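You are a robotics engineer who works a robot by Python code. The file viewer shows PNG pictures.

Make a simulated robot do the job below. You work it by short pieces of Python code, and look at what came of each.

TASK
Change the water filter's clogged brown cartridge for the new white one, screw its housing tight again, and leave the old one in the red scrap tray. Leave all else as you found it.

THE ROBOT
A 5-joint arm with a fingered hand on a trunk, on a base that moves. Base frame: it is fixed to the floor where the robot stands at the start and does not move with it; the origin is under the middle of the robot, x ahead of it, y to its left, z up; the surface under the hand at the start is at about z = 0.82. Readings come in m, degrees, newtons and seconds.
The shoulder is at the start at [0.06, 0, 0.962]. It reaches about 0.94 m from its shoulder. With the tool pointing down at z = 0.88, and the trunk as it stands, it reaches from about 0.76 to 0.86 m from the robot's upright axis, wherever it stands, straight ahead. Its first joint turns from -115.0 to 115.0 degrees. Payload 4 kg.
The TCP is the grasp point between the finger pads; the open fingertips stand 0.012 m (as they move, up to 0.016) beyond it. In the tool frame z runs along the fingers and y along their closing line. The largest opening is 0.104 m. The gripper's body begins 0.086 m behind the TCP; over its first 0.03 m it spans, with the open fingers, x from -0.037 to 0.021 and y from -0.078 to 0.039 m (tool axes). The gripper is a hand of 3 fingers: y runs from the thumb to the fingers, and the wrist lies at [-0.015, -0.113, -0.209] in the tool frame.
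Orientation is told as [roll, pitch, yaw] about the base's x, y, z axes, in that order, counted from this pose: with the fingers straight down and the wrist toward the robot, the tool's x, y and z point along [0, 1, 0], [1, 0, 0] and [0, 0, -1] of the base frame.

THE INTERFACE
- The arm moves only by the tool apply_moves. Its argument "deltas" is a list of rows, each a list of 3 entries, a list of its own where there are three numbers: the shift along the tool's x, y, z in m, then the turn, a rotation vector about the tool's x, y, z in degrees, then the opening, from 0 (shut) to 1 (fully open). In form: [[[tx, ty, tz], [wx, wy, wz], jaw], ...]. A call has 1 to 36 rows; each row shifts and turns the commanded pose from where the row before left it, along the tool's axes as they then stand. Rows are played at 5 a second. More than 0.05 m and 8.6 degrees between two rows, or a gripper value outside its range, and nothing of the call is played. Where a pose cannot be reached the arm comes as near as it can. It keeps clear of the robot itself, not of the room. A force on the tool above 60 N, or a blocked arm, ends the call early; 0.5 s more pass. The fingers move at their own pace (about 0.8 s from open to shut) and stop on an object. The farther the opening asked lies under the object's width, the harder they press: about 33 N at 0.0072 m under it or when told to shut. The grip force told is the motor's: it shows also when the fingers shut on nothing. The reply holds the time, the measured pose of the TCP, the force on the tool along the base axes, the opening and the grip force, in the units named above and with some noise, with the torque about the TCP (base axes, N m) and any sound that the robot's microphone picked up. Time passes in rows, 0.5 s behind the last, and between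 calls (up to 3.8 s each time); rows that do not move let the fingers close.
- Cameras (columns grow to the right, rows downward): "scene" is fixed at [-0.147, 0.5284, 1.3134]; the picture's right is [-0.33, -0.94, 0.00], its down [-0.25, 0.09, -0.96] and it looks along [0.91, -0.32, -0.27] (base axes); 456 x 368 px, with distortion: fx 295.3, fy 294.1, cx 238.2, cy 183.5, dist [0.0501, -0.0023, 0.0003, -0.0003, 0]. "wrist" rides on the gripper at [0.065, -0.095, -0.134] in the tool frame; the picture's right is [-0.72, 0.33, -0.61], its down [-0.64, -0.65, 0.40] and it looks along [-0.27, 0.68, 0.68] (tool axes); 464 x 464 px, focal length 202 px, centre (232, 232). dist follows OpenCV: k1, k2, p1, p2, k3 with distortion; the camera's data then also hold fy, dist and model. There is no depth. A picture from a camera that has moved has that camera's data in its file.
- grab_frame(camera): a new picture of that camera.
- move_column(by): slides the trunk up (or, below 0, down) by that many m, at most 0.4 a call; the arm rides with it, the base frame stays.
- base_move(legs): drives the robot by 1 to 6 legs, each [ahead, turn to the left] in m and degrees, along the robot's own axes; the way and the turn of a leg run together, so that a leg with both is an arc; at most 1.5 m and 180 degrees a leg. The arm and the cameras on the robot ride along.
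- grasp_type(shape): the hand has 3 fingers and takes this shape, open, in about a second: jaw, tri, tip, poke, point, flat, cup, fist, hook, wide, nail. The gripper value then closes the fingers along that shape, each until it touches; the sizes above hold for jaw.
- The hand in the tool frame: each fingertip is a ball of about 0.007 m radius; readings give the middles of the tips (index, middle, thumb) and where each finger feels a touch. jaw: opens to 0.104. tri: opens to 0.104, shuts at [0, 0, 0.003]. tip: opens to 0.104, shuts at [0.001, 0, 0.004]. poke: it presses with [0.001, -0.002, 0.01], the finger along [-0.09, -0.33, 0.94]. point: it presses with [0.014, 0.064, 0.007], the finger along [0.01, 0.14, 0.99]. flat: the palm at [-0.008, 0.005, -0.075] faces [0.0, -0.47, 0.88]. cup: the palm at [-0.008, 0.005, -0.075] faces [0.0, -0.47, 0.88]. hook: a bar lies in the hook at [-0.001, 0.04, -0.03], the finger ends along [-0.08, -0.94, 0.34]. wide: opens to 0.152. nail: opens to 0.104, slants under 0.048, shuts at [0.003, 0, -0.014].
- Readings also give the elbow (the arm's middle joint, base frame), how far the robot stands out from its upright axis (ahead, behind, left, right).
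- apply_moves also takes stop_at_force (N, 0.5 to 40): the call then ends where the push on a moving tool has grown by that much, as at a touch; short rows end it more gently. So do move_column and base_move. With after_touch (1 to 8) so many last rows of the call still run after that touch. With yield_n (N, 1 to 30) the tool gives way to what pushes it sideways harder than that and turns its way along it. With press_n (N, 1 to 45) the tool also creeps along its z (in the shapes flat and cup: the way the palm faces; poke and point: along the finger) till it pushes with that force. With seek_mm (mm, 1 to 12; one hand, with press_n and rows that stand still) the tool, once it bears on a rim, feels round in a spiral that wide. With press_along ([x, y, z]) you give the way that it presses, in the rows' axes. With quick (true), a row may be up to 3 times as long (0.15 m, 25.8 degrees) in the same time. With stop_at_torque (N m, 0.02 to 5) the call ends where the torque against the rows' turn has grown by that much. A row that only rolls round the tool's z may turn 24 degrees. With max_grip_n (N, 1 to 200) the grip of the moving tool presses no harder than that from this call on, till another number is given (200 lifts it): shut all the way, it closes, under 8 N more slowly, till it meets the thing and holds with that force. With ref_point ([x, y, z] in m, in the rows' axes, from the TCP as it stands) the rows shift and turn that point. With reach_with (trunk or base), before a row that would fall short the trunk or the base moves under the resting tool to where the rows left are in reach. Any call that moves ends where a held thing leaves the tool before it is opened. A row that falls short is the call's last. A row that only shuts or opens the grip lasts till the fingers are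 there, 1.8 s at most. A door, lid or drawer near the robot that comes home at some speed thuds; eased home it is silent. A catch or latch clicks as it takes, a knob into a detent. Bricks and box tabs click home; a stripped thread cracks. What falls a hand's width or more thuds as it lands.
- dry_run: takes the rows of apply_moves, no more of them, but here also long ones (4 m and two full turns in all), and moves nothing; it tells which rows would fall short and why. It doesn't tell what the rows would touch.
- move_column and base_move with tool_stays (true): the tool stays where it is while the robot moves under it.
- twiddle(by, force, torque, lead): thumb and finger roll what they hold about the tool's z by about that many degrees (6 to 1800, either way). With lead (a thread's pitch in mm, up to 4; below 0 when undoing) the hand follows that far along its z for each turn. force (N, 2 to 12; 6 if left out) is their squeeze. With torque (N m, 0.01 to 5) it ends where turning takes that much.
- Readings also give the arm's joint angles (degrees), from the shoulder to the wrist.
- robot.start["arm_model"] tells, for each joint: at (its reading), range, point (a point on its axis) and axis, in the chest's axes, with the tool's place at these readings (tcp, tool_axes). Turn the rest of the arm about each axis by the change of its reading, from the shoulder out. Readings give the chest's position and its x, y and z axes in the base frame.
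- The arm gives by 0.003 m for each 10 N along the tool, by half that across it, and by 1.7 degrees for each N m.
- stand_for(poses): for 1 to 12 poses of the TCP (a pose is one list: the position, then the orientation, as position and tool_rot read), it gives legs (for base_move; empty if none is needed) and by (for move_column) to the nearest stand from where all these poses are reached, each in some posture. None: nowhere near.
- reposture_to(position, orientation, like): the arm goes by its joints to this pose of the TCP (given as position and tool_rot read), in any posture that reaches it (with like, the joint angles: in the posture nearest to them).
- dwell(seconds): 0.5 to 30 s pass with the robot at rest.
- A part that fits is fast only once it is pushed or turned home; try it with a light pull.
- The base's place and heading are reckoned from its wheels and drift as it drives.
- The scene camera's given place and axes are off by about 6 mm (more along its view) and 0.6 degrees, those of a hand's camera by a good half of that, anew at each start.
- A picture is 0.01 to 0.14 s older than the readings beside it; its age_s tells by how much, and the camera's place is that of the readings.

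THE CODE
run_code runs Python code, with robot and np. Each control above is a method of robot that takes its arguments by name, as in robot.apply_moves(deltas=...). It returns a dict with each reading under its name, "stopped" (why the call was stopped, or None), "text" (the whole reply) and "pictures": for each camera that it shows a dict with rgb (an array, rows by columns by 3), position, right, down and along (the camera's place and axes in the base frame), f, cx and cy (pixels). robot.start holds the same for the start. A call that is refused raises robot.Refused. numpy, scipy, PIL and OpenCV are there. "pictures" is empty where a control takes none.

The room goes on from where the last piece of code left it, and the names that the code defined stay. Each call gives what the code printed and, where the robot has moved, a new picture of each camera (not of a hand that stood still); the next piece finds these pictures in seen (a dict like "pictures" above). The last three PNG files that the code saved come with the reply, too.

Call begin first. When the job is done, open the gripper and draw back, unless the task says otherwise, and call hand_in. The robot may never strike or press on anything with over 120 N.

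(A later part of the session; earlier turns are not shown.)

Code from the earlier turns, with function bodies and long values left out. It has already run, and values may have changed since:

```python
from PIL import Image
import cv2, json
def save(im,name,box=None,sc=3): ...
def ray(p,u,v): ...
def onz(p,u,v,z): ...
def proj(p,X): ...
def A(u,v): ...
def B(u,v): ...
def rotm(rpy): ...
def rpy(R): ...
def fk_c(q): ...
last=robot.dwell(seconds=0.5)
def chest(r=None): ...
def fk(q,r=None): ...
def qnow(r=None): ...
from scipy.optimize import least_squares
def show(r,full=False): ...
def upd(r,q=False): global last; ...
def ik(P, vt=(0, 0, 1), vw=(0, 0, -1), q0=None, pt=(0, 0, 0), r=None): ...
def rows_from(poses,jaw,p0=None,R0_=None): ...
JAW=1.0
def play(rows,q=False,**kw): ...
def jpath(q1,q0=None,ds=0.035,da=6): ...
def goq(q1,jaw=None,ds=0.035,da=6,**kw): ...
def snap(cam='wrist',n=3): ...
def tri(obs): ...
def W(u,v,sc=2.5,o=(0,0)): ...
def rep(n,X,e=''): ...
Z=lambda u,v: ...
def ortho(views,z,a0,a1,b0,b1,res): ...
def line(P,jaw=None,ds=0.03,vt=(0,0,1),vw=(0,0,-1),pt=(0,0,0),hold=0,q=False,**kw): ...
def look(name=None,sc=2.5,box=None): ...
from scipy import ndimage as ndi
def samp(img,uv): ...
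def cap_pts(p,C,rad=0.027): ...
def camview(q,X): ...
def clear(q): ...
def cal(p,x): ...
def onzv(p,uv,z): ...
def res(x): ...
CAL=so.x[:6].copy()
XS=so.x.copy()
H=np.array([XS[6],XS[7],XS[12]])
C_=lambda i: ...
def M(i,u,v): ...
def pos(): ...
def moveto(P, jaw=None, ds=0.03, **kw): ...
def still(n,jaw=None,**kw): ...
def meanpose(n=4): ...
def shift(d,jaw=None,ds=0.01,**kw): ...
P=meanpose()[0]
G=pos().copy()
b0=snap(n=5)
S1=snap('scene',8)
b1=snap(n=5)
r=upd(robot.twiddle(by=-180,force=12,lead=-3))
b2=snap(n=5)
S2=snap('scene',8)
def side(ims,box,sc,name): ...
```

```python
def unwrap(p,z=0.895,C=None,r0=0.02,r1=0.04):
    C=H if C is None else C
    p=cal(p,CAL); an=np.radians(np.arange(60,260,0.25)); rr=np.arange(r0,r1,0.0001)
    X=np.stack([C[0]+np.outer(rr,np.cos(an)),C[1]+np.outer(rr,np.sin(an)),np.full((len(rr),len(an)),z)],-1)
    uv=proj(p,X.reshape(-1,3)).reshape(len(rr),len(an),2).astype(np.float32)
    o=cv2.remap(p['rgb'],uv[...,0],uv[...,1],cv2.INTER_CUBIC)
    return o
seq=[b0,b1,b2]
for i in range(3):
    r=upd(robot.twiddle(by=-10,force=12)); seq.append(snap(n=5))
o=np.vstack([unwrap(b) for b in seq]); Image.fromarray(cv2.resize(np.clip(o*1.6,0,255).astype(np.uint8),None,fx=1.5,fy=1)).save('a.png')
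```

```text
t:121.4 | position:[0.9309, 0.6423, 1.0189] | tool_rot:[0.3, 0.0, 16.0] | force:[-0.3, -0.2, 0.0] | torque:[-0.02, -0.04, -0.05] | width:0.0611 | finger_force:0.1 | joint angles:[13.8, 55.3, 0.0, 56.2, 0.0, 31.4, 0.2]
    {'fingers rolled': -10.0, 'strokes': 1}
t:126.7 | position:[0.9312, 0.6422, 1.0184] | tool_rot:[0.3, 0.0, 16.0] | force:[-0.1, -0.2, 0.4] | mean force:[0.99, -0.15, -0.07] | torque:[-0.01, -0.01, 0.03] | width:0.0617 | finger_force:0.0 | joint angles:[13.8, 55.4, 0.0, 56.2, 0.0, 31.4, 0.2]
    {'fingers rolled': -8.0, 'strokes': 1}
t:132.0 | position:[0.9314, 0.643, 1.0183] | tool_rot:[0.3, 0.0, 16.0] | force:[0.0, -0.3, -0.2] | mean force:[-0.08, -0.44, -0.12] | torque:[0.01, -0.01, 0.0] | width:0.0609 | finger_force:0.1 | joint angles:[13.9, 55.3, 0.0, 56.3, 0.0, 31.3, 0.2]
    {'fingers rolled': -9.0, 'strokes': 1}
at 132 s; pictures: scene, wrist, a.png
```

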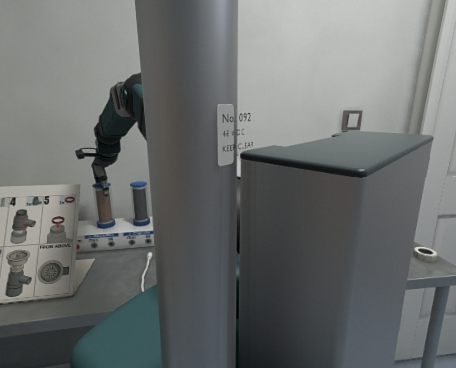

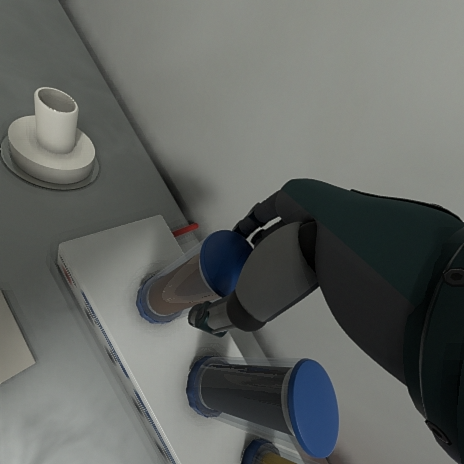

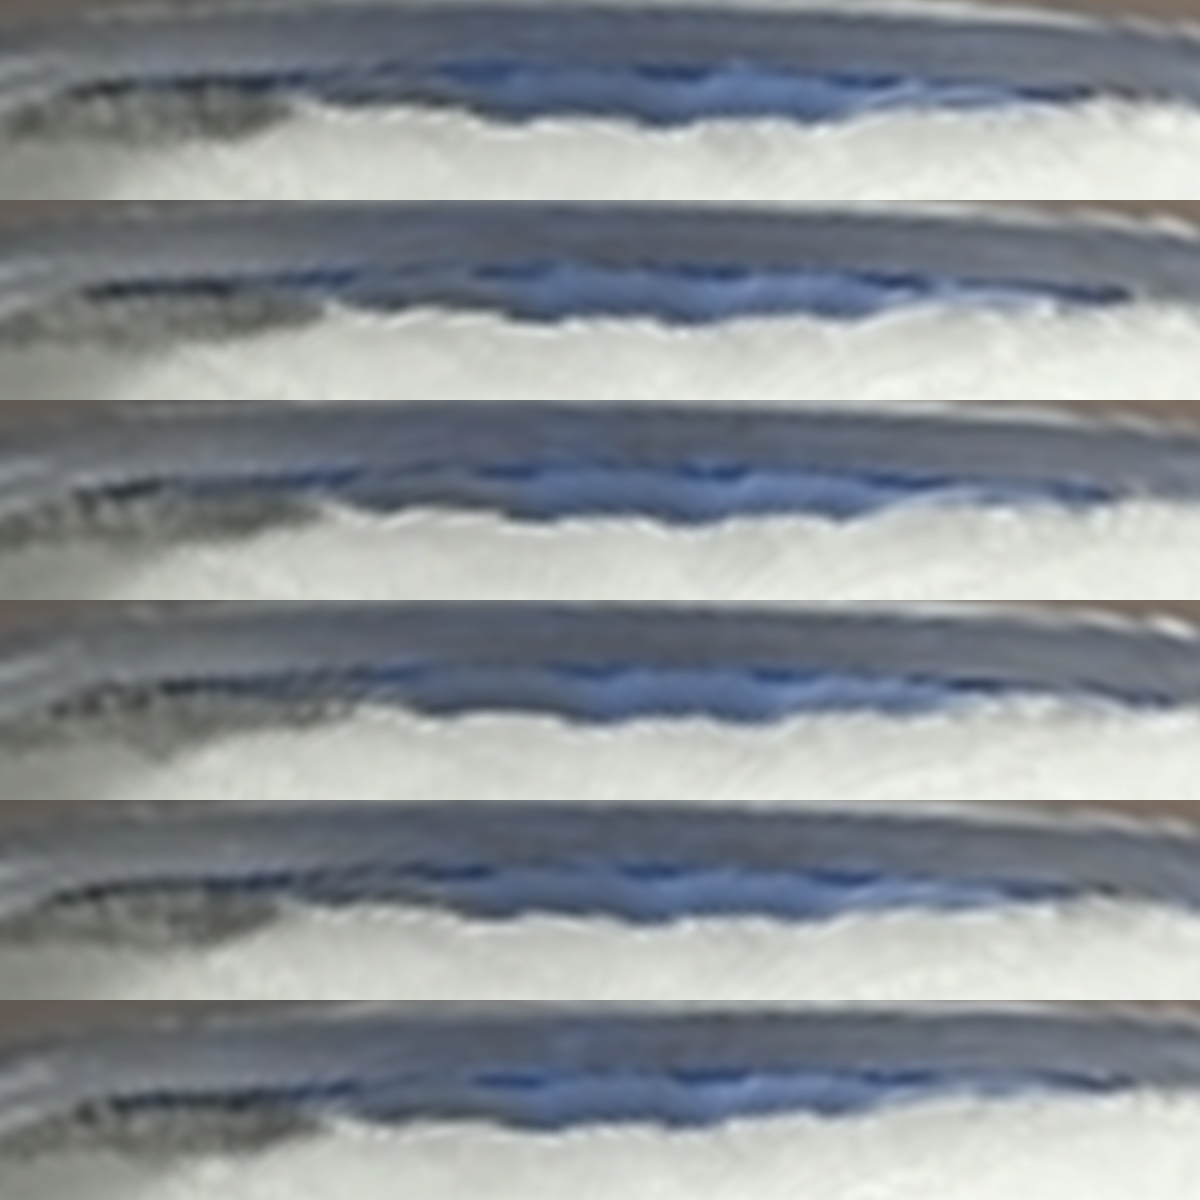

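```python
def edge_pts(p,C,rad,z,angs,chan='blue',span=6):
    # subpixel edge points along the projected circle's normals
    pc=cal(p,CAL); im=p['rgb'].astype(float); df=(im[...,2]-im[...,0])/(im.sum(2)+30) if chan=='blue' else im.mean(2)
    out=[]
    for a in np.radians(angs):
        d=np.array([np.cos(a),np.sin(a),0]); X=np.array([C[0],C[1],z])
        u0=proj(pc,X+d*rad)[0]; t=proj(pc,X+d*rad+1e-4*np.array([-d[1],d[0],0]))[0]-u0; n=np.array([t[1],-t[0]]);n/=np.linalg.norm(n)
        if n@(u0-proj(pc,X)[0])<0:n=-n
        ts=np.arange(-span,span,.1); v=ndi.gaussian_filter1d(samp(df,u0+np.outer(ts,n)),6); g=np.gradient(v)
        out.append(u0+ts[np.argmin(g) if chan=='blue' else np.argmax(abs(g))]*n)
    return np.array(out)
def capz(p,C=None,z0=None):
    C=H if C is None else C; z0=C[2] if z0 is None else z0
    pc=cal(p,CAL); pts=edge_pts(p,C,.0278,z0-.003,np.arange(100,190,4))
    so=least_squares(lambda z:np.linalg.norm(onzv(pc,pts,z[0]-.004)[:,:2]-C[:2],axis=1)-.0278,[z0],loss='soft_l1',f_scale=.0005)
    return so.x[0]
H2=np.array([XS[8],XS[9],XS[12]])
print([round(capz(b),4) for b in seq])
def pull(d=0.003,f=4):
    z0=pos()[2]
    still(4,0.0,max_grip_n=12,q=True); f0=last.get('mean force')
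    r=play([[[0,0,-d/3],[0,0,0],0]]*3+[[[0,0,0],[0,0,0],0]]*3,stop_at_force=f); 
    return r
turned=65
for i in range(2):
    r=upd(robot.twiddle(by=-90,force=12)); b=snap(n=5); seq.append(b); print(capz(b))
S3=snap('scene',8)
side([b0,b],(120,220,260,340),6,'a.png'); side([S1,S3],(80,170,155,240),11,'b.png')
```

```text
[np.float64(1.0364), np.float64(1.0371), np.float64(1.0372), np.float64(1.0372), np.float64(1.0374), np.float64(1.0353)]
t:143.1 | position:[0.9315, 0.6433, 1.0182] | tool_rot:[0.3, 0.0, 16.0] | force:[-0.5, 0.1, 1.1] | mean force:[0.6, 0.17, -0.11] | torque:[-0.02, 0.0, -0.01] | width:0.0613 | finger_force:0.1 | joint angles:[13.8, 55.4, 0.0, 56.3, 0.0, 31.3, 0.2]
    {'fingers rolled': -89.0, 'strokes': 4}
1.0362287901853877
t:154.0 | position:[0.9308, 0.6425, 1.0196] | tool_rot:[0.4, -0.1, 16.0] | force:[0.3, -0.1, 3.0] | mean force:[-0.37, 0.09, 1.02] | torque:[0.05, -0.02, -0.02] | width:0.0608 | finger_force:0.0 | joint angles:[13.8, 55.2, 0.0, 56.5, 0.0, 31.2, 0.3]
    {'touch': [None, [-0.0095, 0.0194, -0.0243], None], 'fingers rolled': -88.0, 'strokes': 4}
1.0385549159727046
at 154 s; pictures: scene, wrist, a.png, b.png
```

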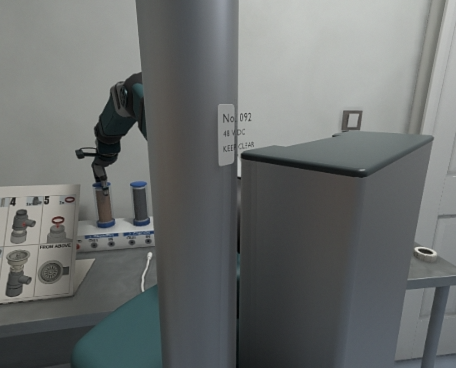

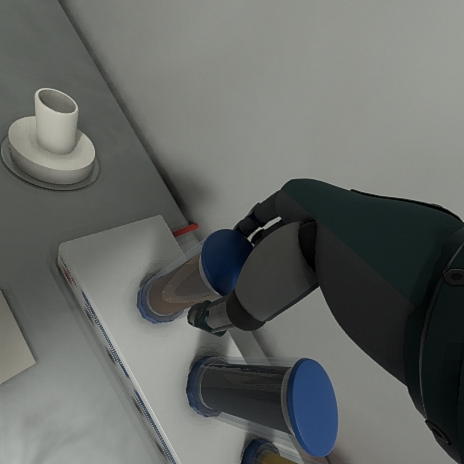

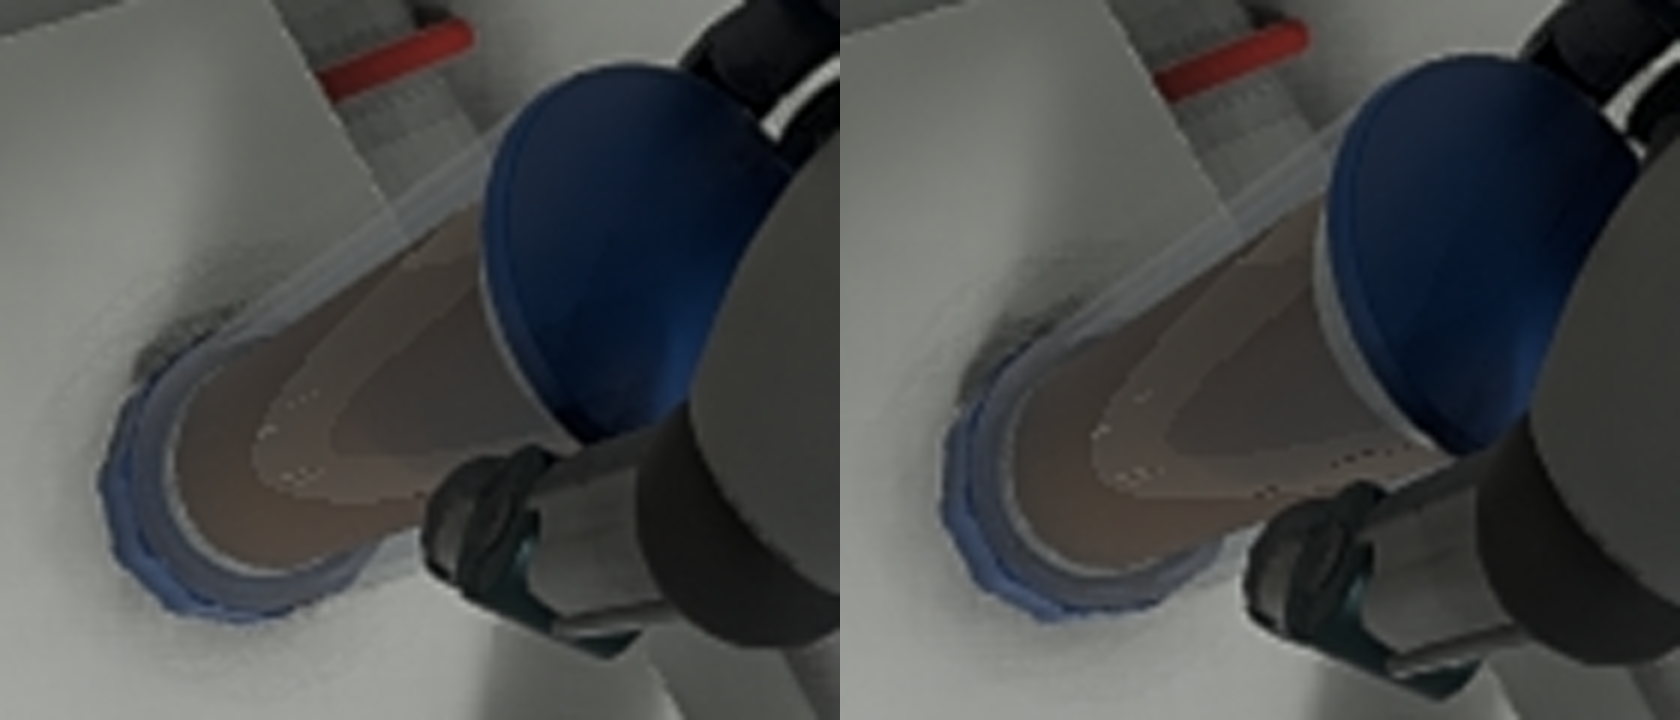

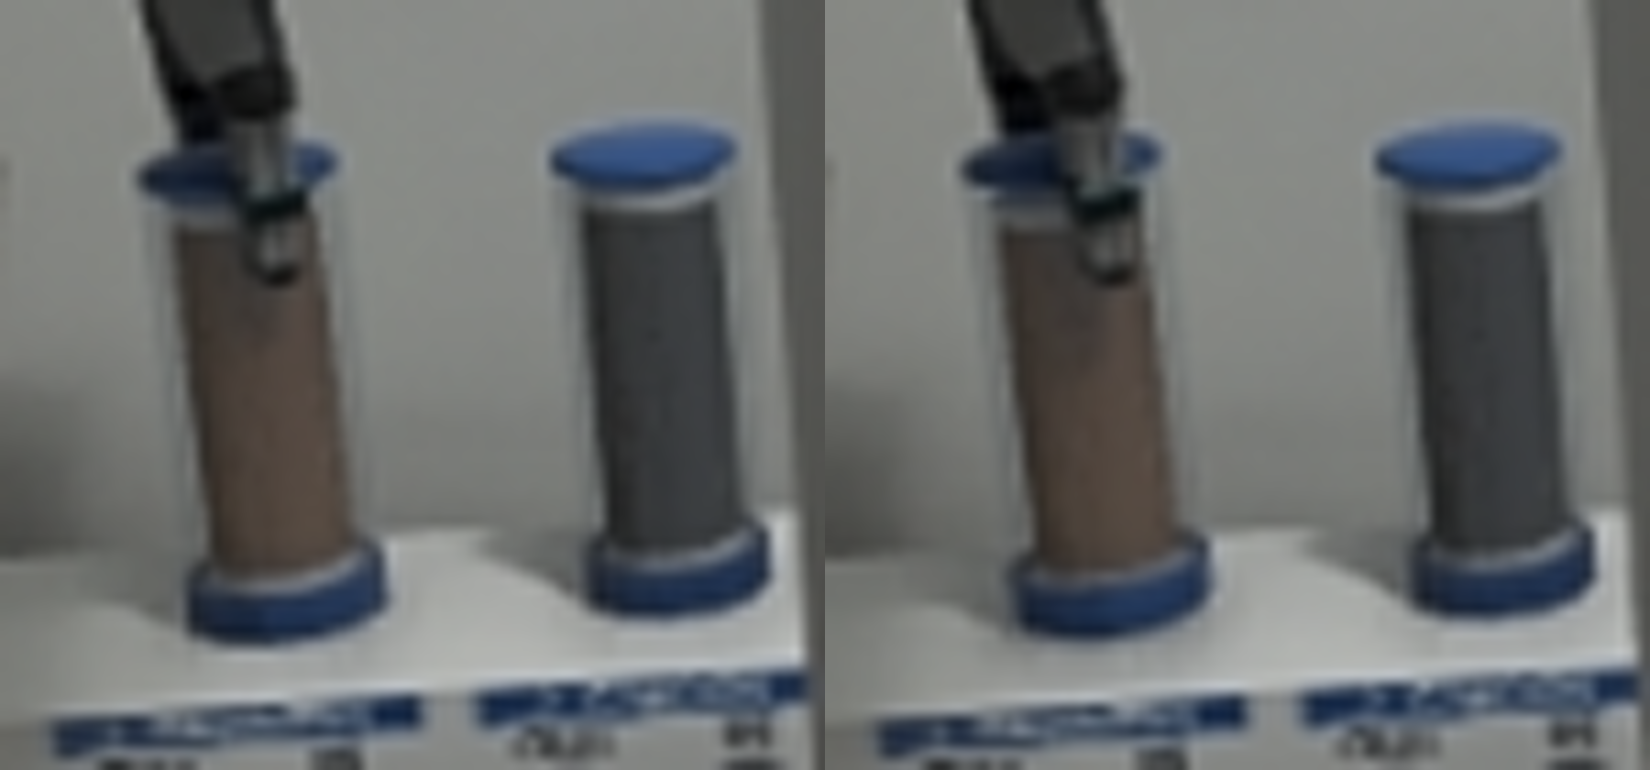

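```python
JAW=0.63
r=play([[[0,0,-0.003],[0,0,0],JAW]]*2)
r=pull(); print(r['text'])
```

```text
t:154.8 | position:[0.9296, 0.644, 1.0253] | tool_rot:[0.3, 0.0, 16.0] | force:[0.1, 0.6, -0.4] | torque:[0.0, -0.01, -0.03] | width:0.0662 | finger_force:0.0 | joint angles:[13.8, 54.7, 0.0, 56.3, 0.0, 31.9, 0.2]
    {"joints allow a turn about the tool's z of": [0.0, 0.0]}
t:158.3 | position:[0.9296, 0.6431, 1.0262] | tool_rot:[0.1, -0.1, 16.1] | force:[-0.3, -0.7, -3.4] | mean force:[0.71, -0.8, -3.02] | torque:[0.0, -0.04, 0.06] | width:0.0496 | finger_force:11.5 | joint angles:[13.8, 54.8, 0.0, 56.0, 0.0, 32.1, 0.2]
    {'touch': [[-0.0008, 0.0282, 0.0036], None, [-0.0004, -0.0289, 0.0033]], "joints allow a turn about the tool's z of": [0.0, 0.0]}
t: 158.3
position: [0.9296, 0.6431, 1.0262]
tool_rot: [0.1, -0.1, 16.1]
force: [-0.3, -0.7, -3.4]
mean force: [0.71, -0.8, -3.02]
torque: [0.0, -0.04, 0.06]
width: 0.0496
finger_force: 11.5
shape: tip
fingertips: [[0.0007, 0.0324, 0.0041], [-0.0091, -0.0017, -0.0593], [0.0002, -0.0342, 0.0034]]
touch: [[-0.0008, 0.0282, 0.0036], -, [-0.0004, -0.0289, 0.0033]]
joint angles: [13.8, 54.8, 0.0, 56.0, 0.0, 32.1, 0.2]
elbow: [0.4942, 0.4994, 1.3282]
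joints allow a turn about the tool's z of: [0.0, 0.0]
trunk travel left (down, up): [-0.675, 0.315]
robot x, y, heading: [0.1557, 0.3873, 30.2]
stands out: [0.854, 0.286, 0.326, 0.326]
chest position: [0.1568, 0.3868, 1.1617]
chest axes: [[0.8659, 0.5002, -0.0004], [-0.5002, 0.8659, 0.0001], [0.0004, 0.0001, 1.0]]
at 158 s; pictures: scene, wrist
```

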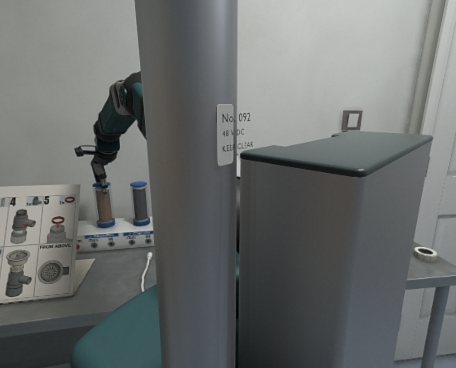

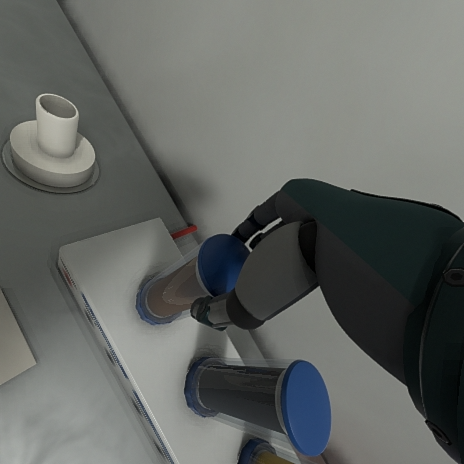

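```python
def dz(d,jaw,n=1,**kw): return play([[[0,0,-d/n],[0,0,0],jaw]]*n,**kw)
dz(-0.003,0,q=True)
turned=242
for i in range(3):
    r=upd(robot.twiddle(by=-90,force=10)); turned-=r['fingers rolled']
    b=snap(n=5); seq.append(b); print(turned,capz(b,z0=1.04))
    dz(0.001,0.6,q=True)
    r=pull(0.004,5)
    if r['stopped'] is None and r['mean force'][2]>-2.3: print('free?'); break
    dz(-0.004,0,q=True)
side([b0,snap()],(120,220,260,340),6,'a.png'); side([S1,snap('scene',8)],(80,170,155,240),11,'b.png')
```

```text
t:167.7 | position:[0.9313, 0.6434, 1.0235] | tool_rot:[0.1, 0.0, 16.0] | force:[-0.7, -0.4, 0.1] | torque:[-0.01, 0.0, -0.01] | width:0.061 | finger_force:0.1 | joint angles:[13.8, 55.1, 0.0, 55.9, 0.0, 32.0, 0.3]
    {'fingers rolled': -89.0, 'strokes': 4}
331.0 1.0420394798606074
stopped:stopped in row 4: the force on the tool changed by as much as was asked; the commanded pose now lies on the row's line, as far along as the tool got | t:171.4 | position:[0.9323, 0.6438, 1.0256] | tool_rot:[0.1, 0.1, 16.0] | force:[-1.3, 0.4, 0.1] | torque:[-0.01, 0.04, 0.02] | width:0.0492 | finger_force:11.9 | joint angles:[13.8, 55.2, 0.0, 55.5, 0.0, 32.4, 0.3]
    {'touch': [[0.0, 0.0271, 0.0045], None, [0.0006, -0.0288, 0.0032]], "joints allow a turn about the tool's z of": [0.0, 0.0], 'stopped in row 4': "the force on the tool changed by as much as was asked; the commanded pose now lies on the row's line, as far along as the tool got"}
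t:180.6 | position:[0.9304, 0.6435, 1.0232] | tool_rot:[0.0, 0.0, 16.0] | force:[-0.4, 0.4, -0.9] | torque:[0.01, 0.05, 0.01] | width:0.0603 | finger_force:0.1 | joint angles:[13.8, 55.2, 0.0, 55.9, 0.0, 31.8, 0.2]
    {'fingers rolled': -91.0, 'strokes': 4}
422.0 1.0385731618991816
stopped:stopped in row 6: the force on the tool changed by as much as was asked; the commanded pose now lies on the row's line, as far along as the tool got | t:184.8 | position:[0.9321, 0.6446, 1.0232] | tool_rot:[0.1, 0.1, 16.1] | force:[-0.6, -1.2, -0.5] | mean force:[-0.02, -0.51, -3.77] | torque:[0.0, 0.02, 0.0] | width:0.0483 | finger_force:12.2 | joint angles:[13.8, 55.3, 0.0, 55.5, 0.0, 32.2, 0.2]
    {'touch': [[0.0003, 0.0259, 0.0037], None, [0.0001, -0.0289, 0.0033]], "joints allow a turn about the tool's z of": [0.0, 0.0], 'stopped in row 6': "the force on the tool changed by as much as was asked; the commanded pose now lies on the row's line, as far along as the tool got"}
t:194.2 | position:[0.9311, 0.6431, 1.0231] | tool_rot:[0.1, 0.0, 16.1] | force:[0.6, 1.2, 3.7] | torque:[-0.03, -0.01, 0.05] | width:0.0597 | finger_force:0.0 | joint angles:[13.8, 55.1, 0.0, 56.2, 0.0, 31.6, 0.1]
    {'touch': [None, [-0.0117, 0.0184, -0.0242], None], 'fingers rolled': -89.0, 'strokes': 4}
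511.0 1.0441423018953522
t:197.9 | position:[0.9308, 0.6439, 1.0236] | tool_rot:[0.2, 0.0, 16.0] | force:[-2.3, -2.1, -2.9] | mean force:[-1.61, -2.32, -2.97] | torque:[-0.02, 0.0, -0.04] | width:0.0489 | finger_force:11.6 | joint angles:[13.8, 55.2, 0.0, 55.7, 0.0, 32.1, 0.3]
    {'touch': [[0.0002, 0.0266, 0.0045], None, [-0.0016, -0.0288, 0.0023]], "joints allow a turn about the tool's z of": [0.0, 0.0]}
at 198 s; pictures: scene, wrist, a.png, b.png
```

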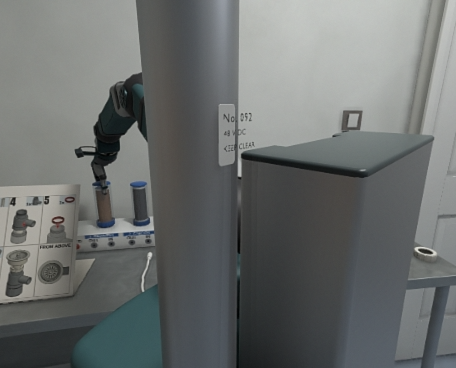

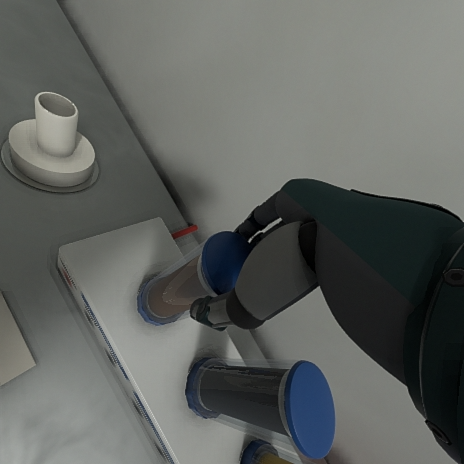

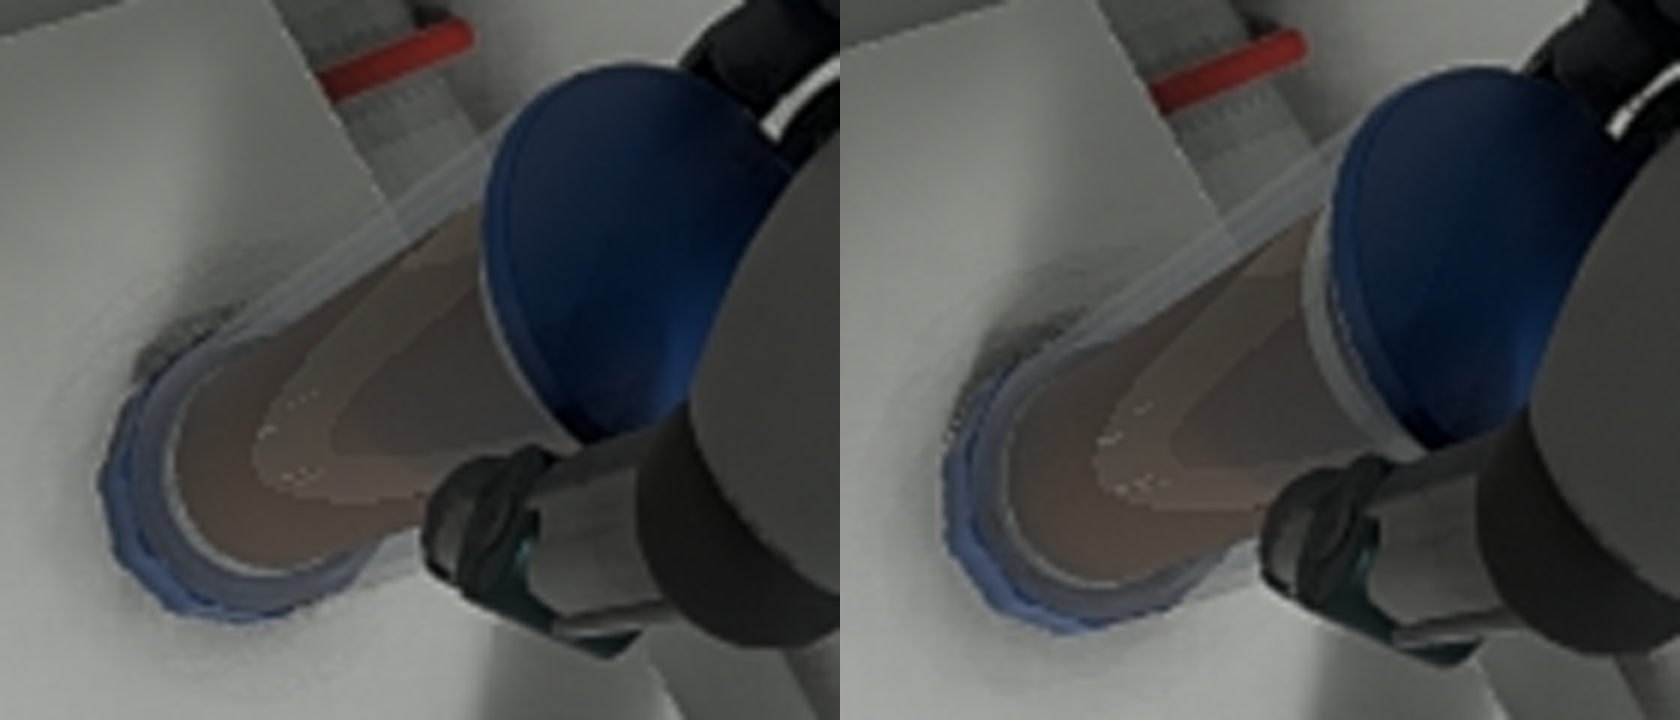

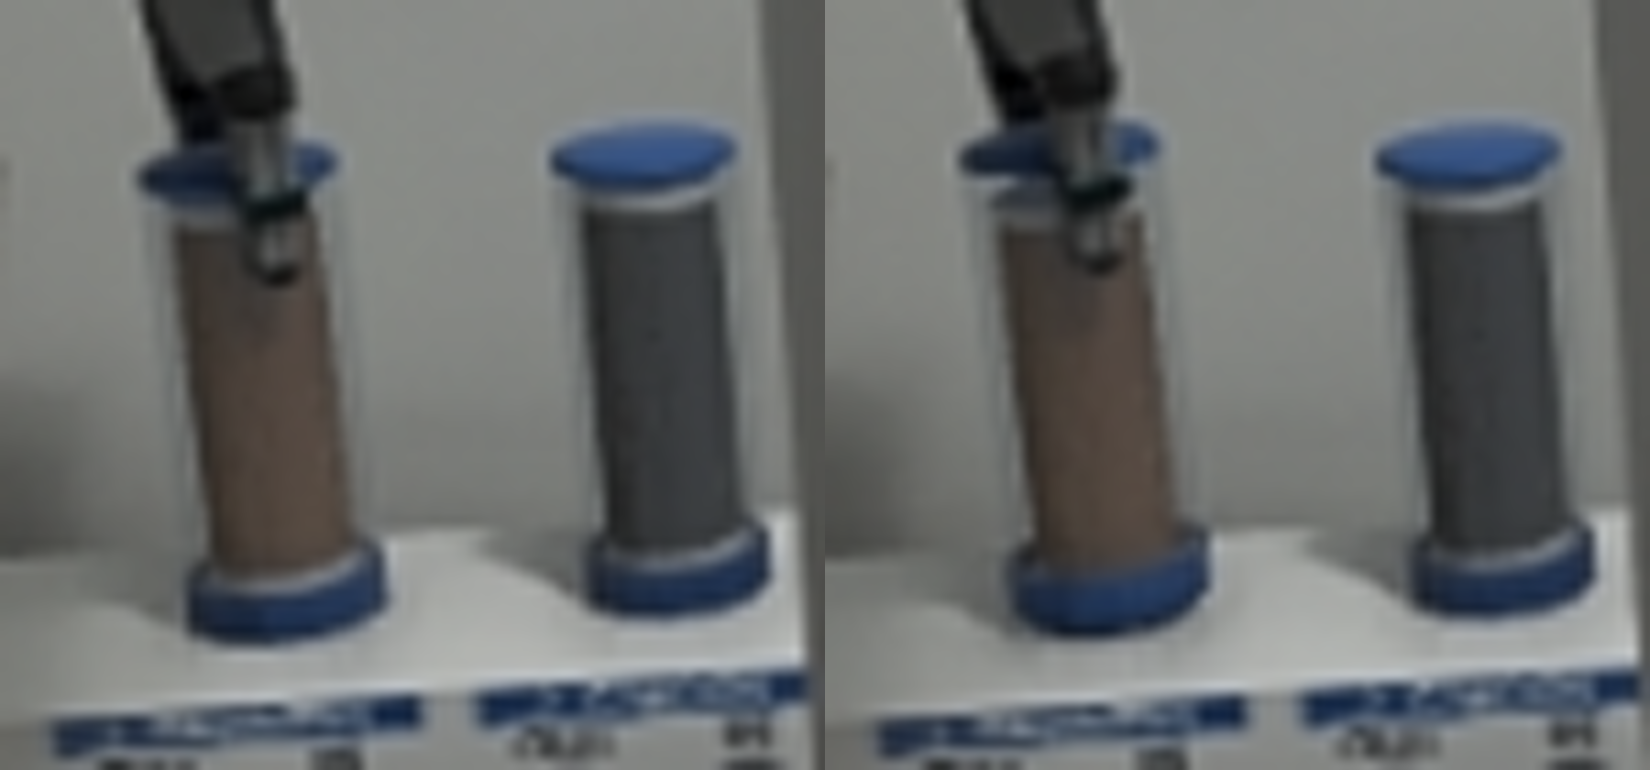

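```python
JAW=0.63
still(3,JAW,q=True)
moveto([0.9304,0.6434,1.032])
for i in range(3):
    r=upd(robot.twiddle(by=-60,force=10)); turned-=r['fingers rolled']
    b=snap(n=5); seq.append(b); print(turned,capz(b,z0=1.044))
    z0=pos()[2]
    r=pull(0.005,5)
    if r['stopped'] is None and r['mean force'][2]>-2.3: print('free?'); break
    still(3,JAW,q=True); moveto([0.9304,0.6434,1.033+0.0007*i],q=True)
side([b0,snap()],(120,220,260,340),6,'a.png'); side([S1,snap('scene',8)],(80,170,155,240),11,'b.png')
```

```text
t:200.9 | position:[0.9328, 0.6428, 1.0263] | tool_rot:[0.0, 0.3, 16.1] | force:[-0.2, 0.2, -0.4] | torque:[0.0, 0.03, 0.01] | width:0.0682 | finger_force:0.0 | joint angles:[13.9, 55.5, 0.0, 54.6, 0.0, 33.3, 0.0]
    {"joints allow a turn about the tool's z of": [0.0, 0.0]}
t:210.3 | position:[0.9327, 0.643, 1.0268] | tool_rot:[0.1, 0.3, 16.1] | force:[-0.5, -0.7, -0.6] | mean force:[0.47, -0.11, -0.02] | torque:[0.02, 0.02, -0.02] | width:0.0603 | finger_force:0.0 | joint angles:[13.8, 55.4, 0.0, 54.6, 0.0, 33.3, 0.1]
    {'fingers rolled': -60.0, 'strokes': 3}
571.0 1.0431445991759303
stopped:stopped in row 3: the force on the tool changed by as much as was asked; the commanded pose now lies on the row's line, as far along as the tool got | t:213.0 | position:[0.9328, 0.6437, 1.0268] | tool_rot:[0.0, 0.4, 16.2] | force:[0.9, 0.6, 0.0] | torque:[-0.03, 0.01, -0.02] | width:0.0493 | finger_force:11.8 | joint angles:[13.9, 55.3, 0.0, 54.8, 0.0, 33.3, 0.1]
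    {'touch': [[0.0008, 0.0275, 0.0043], None, [-0.0006, -0.0284, 0.0025]], "joints allow a turn about the tool's z of": [0.0, 0.0], 'stopped in row 3': "the force on the tool changed by as much as was asked; the commanded pose now lies on the row's line, as far along as the tool got"}
t:224.6 | position:[0.9273, 0.6426, 1.0345] | tool_rot:[0.1, 0.3, 16.1] | force:[0.2, 0.5, 0.8] | mean force:[0.08, -0.05, -0.04] | torque:[0.03, 0.0, 0.01] | width:0.0618 | finger_force:0.1 | joint angles:[13.8, 54.1, 0.0, 55.9, 0.0, 33.4, 0.1]
    {'fingers rolled': -61.0, 'strokes': 3}
632.0 1.0452036479009585
stopped:stopped in row 4: the force on the tool changed by as much as was asked; the commanded pose now lies on the row's line, as far along as the tool got | t:227.7 | position:[0.9285, 0.6431, 1.0326] | tool_rot:[0.1, 0.3, 16.2] | force:[-0.1, -1.2, 0.3] | torque:[-0.01, 0.03, -0.01] | width:0.0498 | finger_force:12.2 | joint angles:[13.8, 54.2, 0.0, 55.8, 0.0, 33.4, 0.1]
    {'touch': [[0.0003, 0.0295, 0.004], None, [0.0003, -0.0256, 0.0029]], "joints allow a turn about the tool's z of": [0.0, 0.0], 'stopped in row 4': "the force on the tool changed by as much as was asked; the commanded pose now lies on the row's line, as far along as the tool got"}
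t:238.8 | position:[0.9301, 0.641, 1.0355] | tool_rot:[0.0, 0.3, 16.1] | force:[0.2, 0.7, -0.6] | mean force:[-0.09, -0.17, -0.05] | torque:[-0.02, 0.0, 0.0] | width:0.0604 | finger_force:0.0 | joint angles:[13.8, 54.4, 0.0, 55.0, 0.0, 33.9, 0.1]
    {'fingers rolled': -60.0, 'strokes': 3}
692.0 1.0442183879237323
stopped:stopped in row 4: the force on the tool changed by as much as was asked; the commanded pose now lies on the row's line, as far along as the tool got | t:241.9 | position:[0.9297, 0.6413, 1.0357] | tool_rot:[0.2, 0.3, 16.1] | force:[1.8, -1.8, 0.0] | torque:[-0.04, 0.08, 0.0] | width:0.0487 | finger_force:12.2 | joint angles:[13.8, 54.2, 0.0, 55.2, 0.0, 33.9, 0.1]
    {'touch': [[0.0002, 0.0288, 0.0043], None, [0.0001, -0.0276, 0.0031]], "joints allow a turn about the tool's z of": [0.0, 0.0], 'stopped in row 4': "the force on the tool changed by as much as was asked; the commanded pose now lies on the row's line, as far along as the tool got"}
at 244 s; pictures: scene, wrist, a.png, b.png
```

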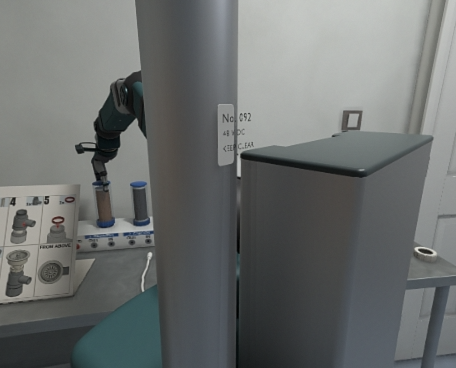

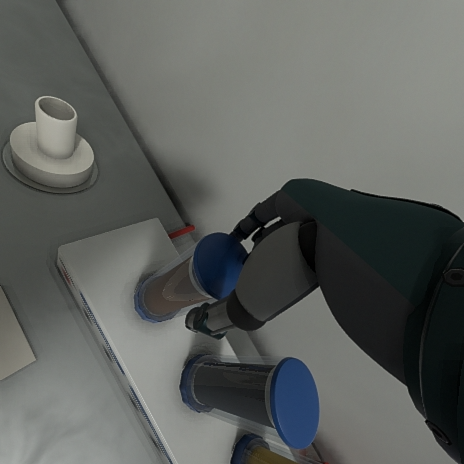

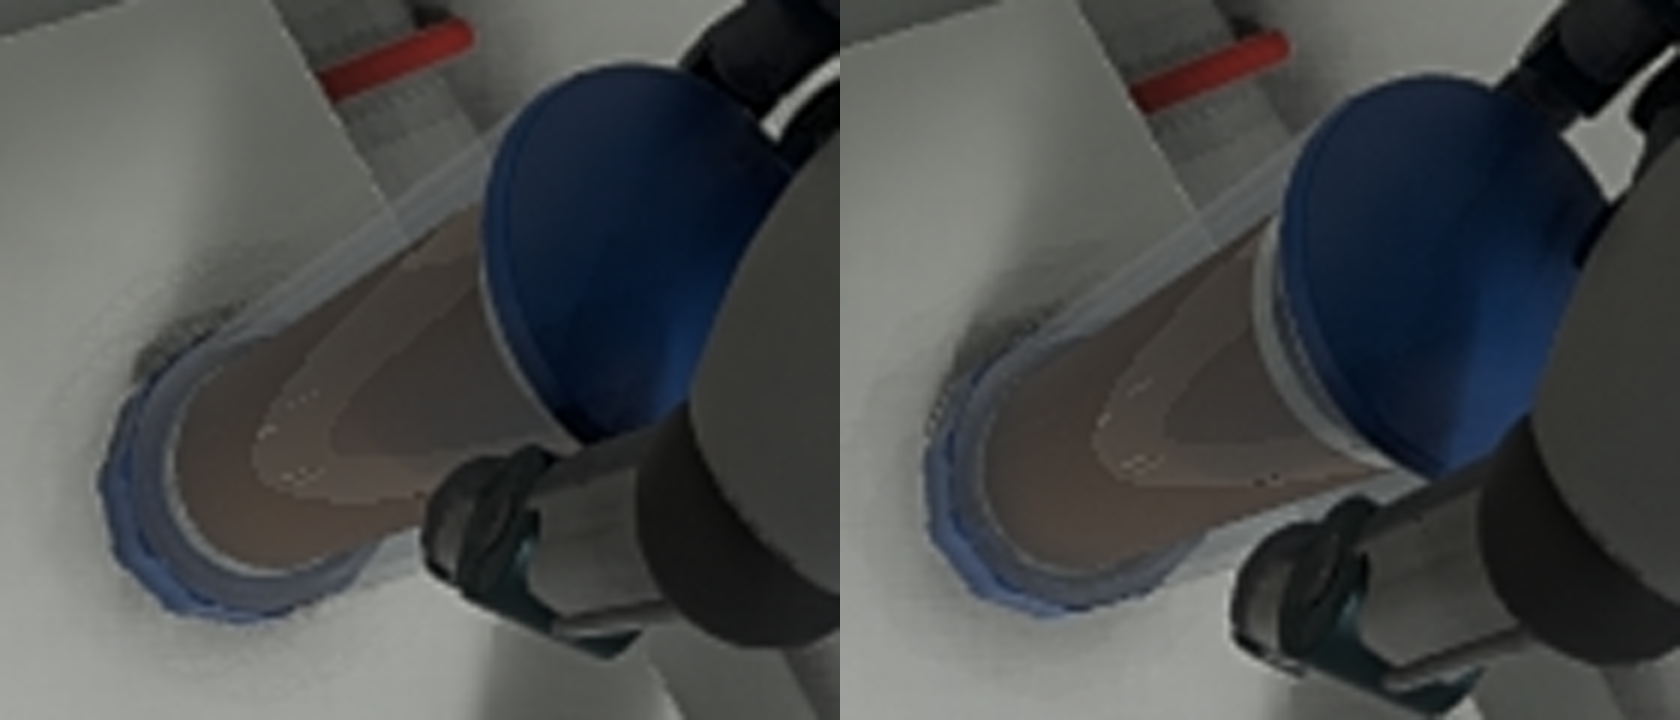

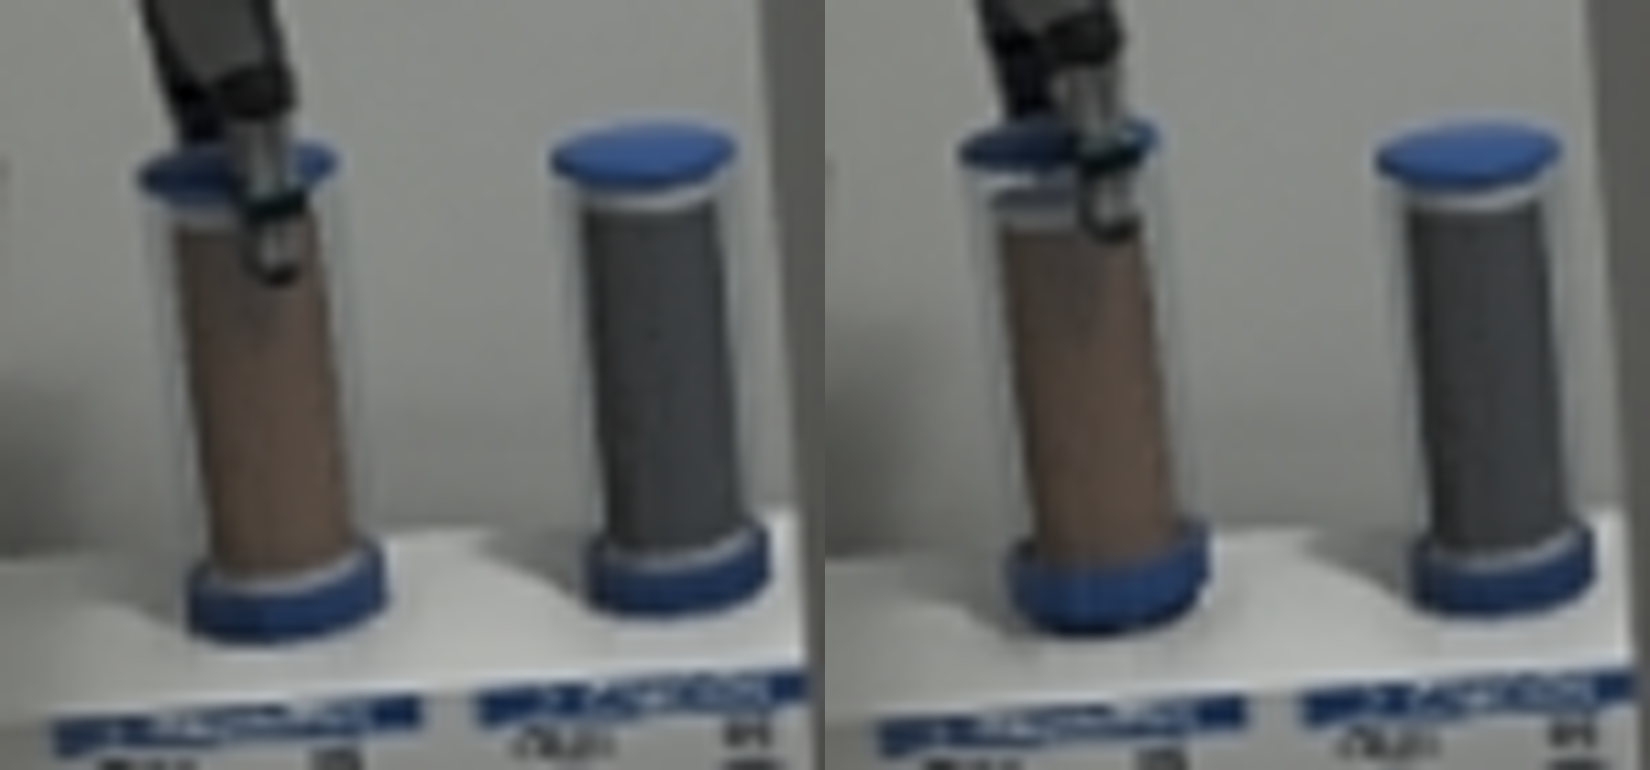

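```python
def fine(P,tol=0.0008,n=4,jaw=None,q=True):
    for i in range(n):
        e=np.array(P)-pos()
        if np.abs(e).max()<tol: break
        moveto(pos()+e*(1 if np.linalg.norm(e)>0.004 else 0.7),jaw,ds=0.01,q=True)
    if not q: show(last)
for i in range(3):
    fine([0.9304,0.6434,1.035+0.0007*i],q=False)
    r=upd(robot.twiddle(by=-60,force=10)); turned-=r['fingers rolled']
    b=snap(n=5); seq.append(b); print(turned,capz(b,z0=1.045))
    r=pull(0.005,5)
    if r['stopped'] is None and r['mean force'][2]>-2.3: print('free?'); break
    still(3,JAW,q=True)
side([b0,snap()],(120,220,260,340),6,'a.png'); side([S1,snap('scene',8)],(80,170,155,240),11,'b.png')
```

```text
t:246.0 | position:[0.9299, 0.6441, 1.0357] | tool_rot:[0.2, -0.1, 16.0] | force:[-0.7, 0.0, 0.0] | torque:[-0.02, 0.01, 0.0] | width:0.0698 | finger_force:0.0 | joint angles:[13.7, 54.1, 0.0, 55.9, 0.0, 33.0, 0.4]
    {"joints allow a turn about the tool's z of": [0.0, 0.0]}
t:255.5 | position:[0.9301, 0.6441, 1.0354] | tool_rot:[0.2, 0.0, 16.0] | force:[0.4, 0.0, 0.7] | mean force:[0.0, -0.09, -0.19] | torque:[0.0, 0.01, 0.02] | width:0.0615 | finger_force:0.1 | joint angles:[13.7, 54.1, 0.0, 55.9, 0.0, 33.0, 0.4]
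    {'fingers rolled': -60.0, 'strokes': 3}
752.0 1.0446296430526625
stopped:stopped in row 4: the force on the tool changed by as much as was asked; the commanded pose now lies on the row's line, as far along as the tool got | t:258.8 | position:[0.9294, 0.6442, 1.0352] | tool_rot:[0.2, 0.0, 16.0] | force:[0.2, 0.6, -2.4] | torque:[-0.01, 0.04, 0.03] | width:0.0491 | finger_force:12.2 | joint angles:[13.7, 54.0, 0.0, 56.1, 0.0, 33.0, 0.4]
    {'touch': [[0.0, 0.0285, 0.0041], None, [-0.0002, -0.0278, 0.0028]], "joints allow a turn about the tool's z of": [0.0, 0.0], 'stopped in row 4': "the force on the tool changed by as much as was asked; the commanded pose now lies on the row's line, as far along as the tool got"}
t:262.4 | position:[0.9297, 0.6433, 1.0348] | tool_rot:[0.0, 0.1, 16.2] | force:[0.2, -0.2, -0.1] | torque:[0.01, 0.02, -0.02] | width:0.0698 | finger_force:0.1 | joint angles:[13.8, 54.3, 0.0, 55.5, 0.0, 33.3, -0.1]
    {"joints allow a turn about the tool's z of": [0.0, 0.0]}
t:272.2 | position:[0.9299, 0.6429, 1.0345] | tool_rot:[0.0, 0.1, 16.2] | force:[0.1, 0.2, -0.1] | mean force:[-0.05, -0.32, 0.02] | torque:[-0.03, 0.01, 0.01] | width:0.0604 | finger_force:0.0 | joint angles:[13.9, 54.3, 0.0, 55.5, 0.0, 33.3, -0.1]
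    {'fingers rolled': -62.0, 'strokes': 3}
814.0 1.0455957124544197
t:275.1 | position:[0.931, 0.6434, 1.0401] | tool_rot:[0.0, 0.1, 16.2] | force:[0.1, 0.4, -1.3] | mean force:[-0.33, -0.35, -1.45] | torque:[0.02, 0.03, 0.01] | width:0.0489 | finger_force:12.3 | joint angles:[13.9, 54.1, 0.0, 55.1, 0.0, 33.9, -0.1]
    {'touch': [[0.0001, 0.0288, 0.0043], None, [-0.0003, -0.028, 0.0032]], "joints allow a turn about the tool's z of": [0.0, 0.0]}
free?
at 275 s; pictures: scene, wrist, a.png, b.png
```

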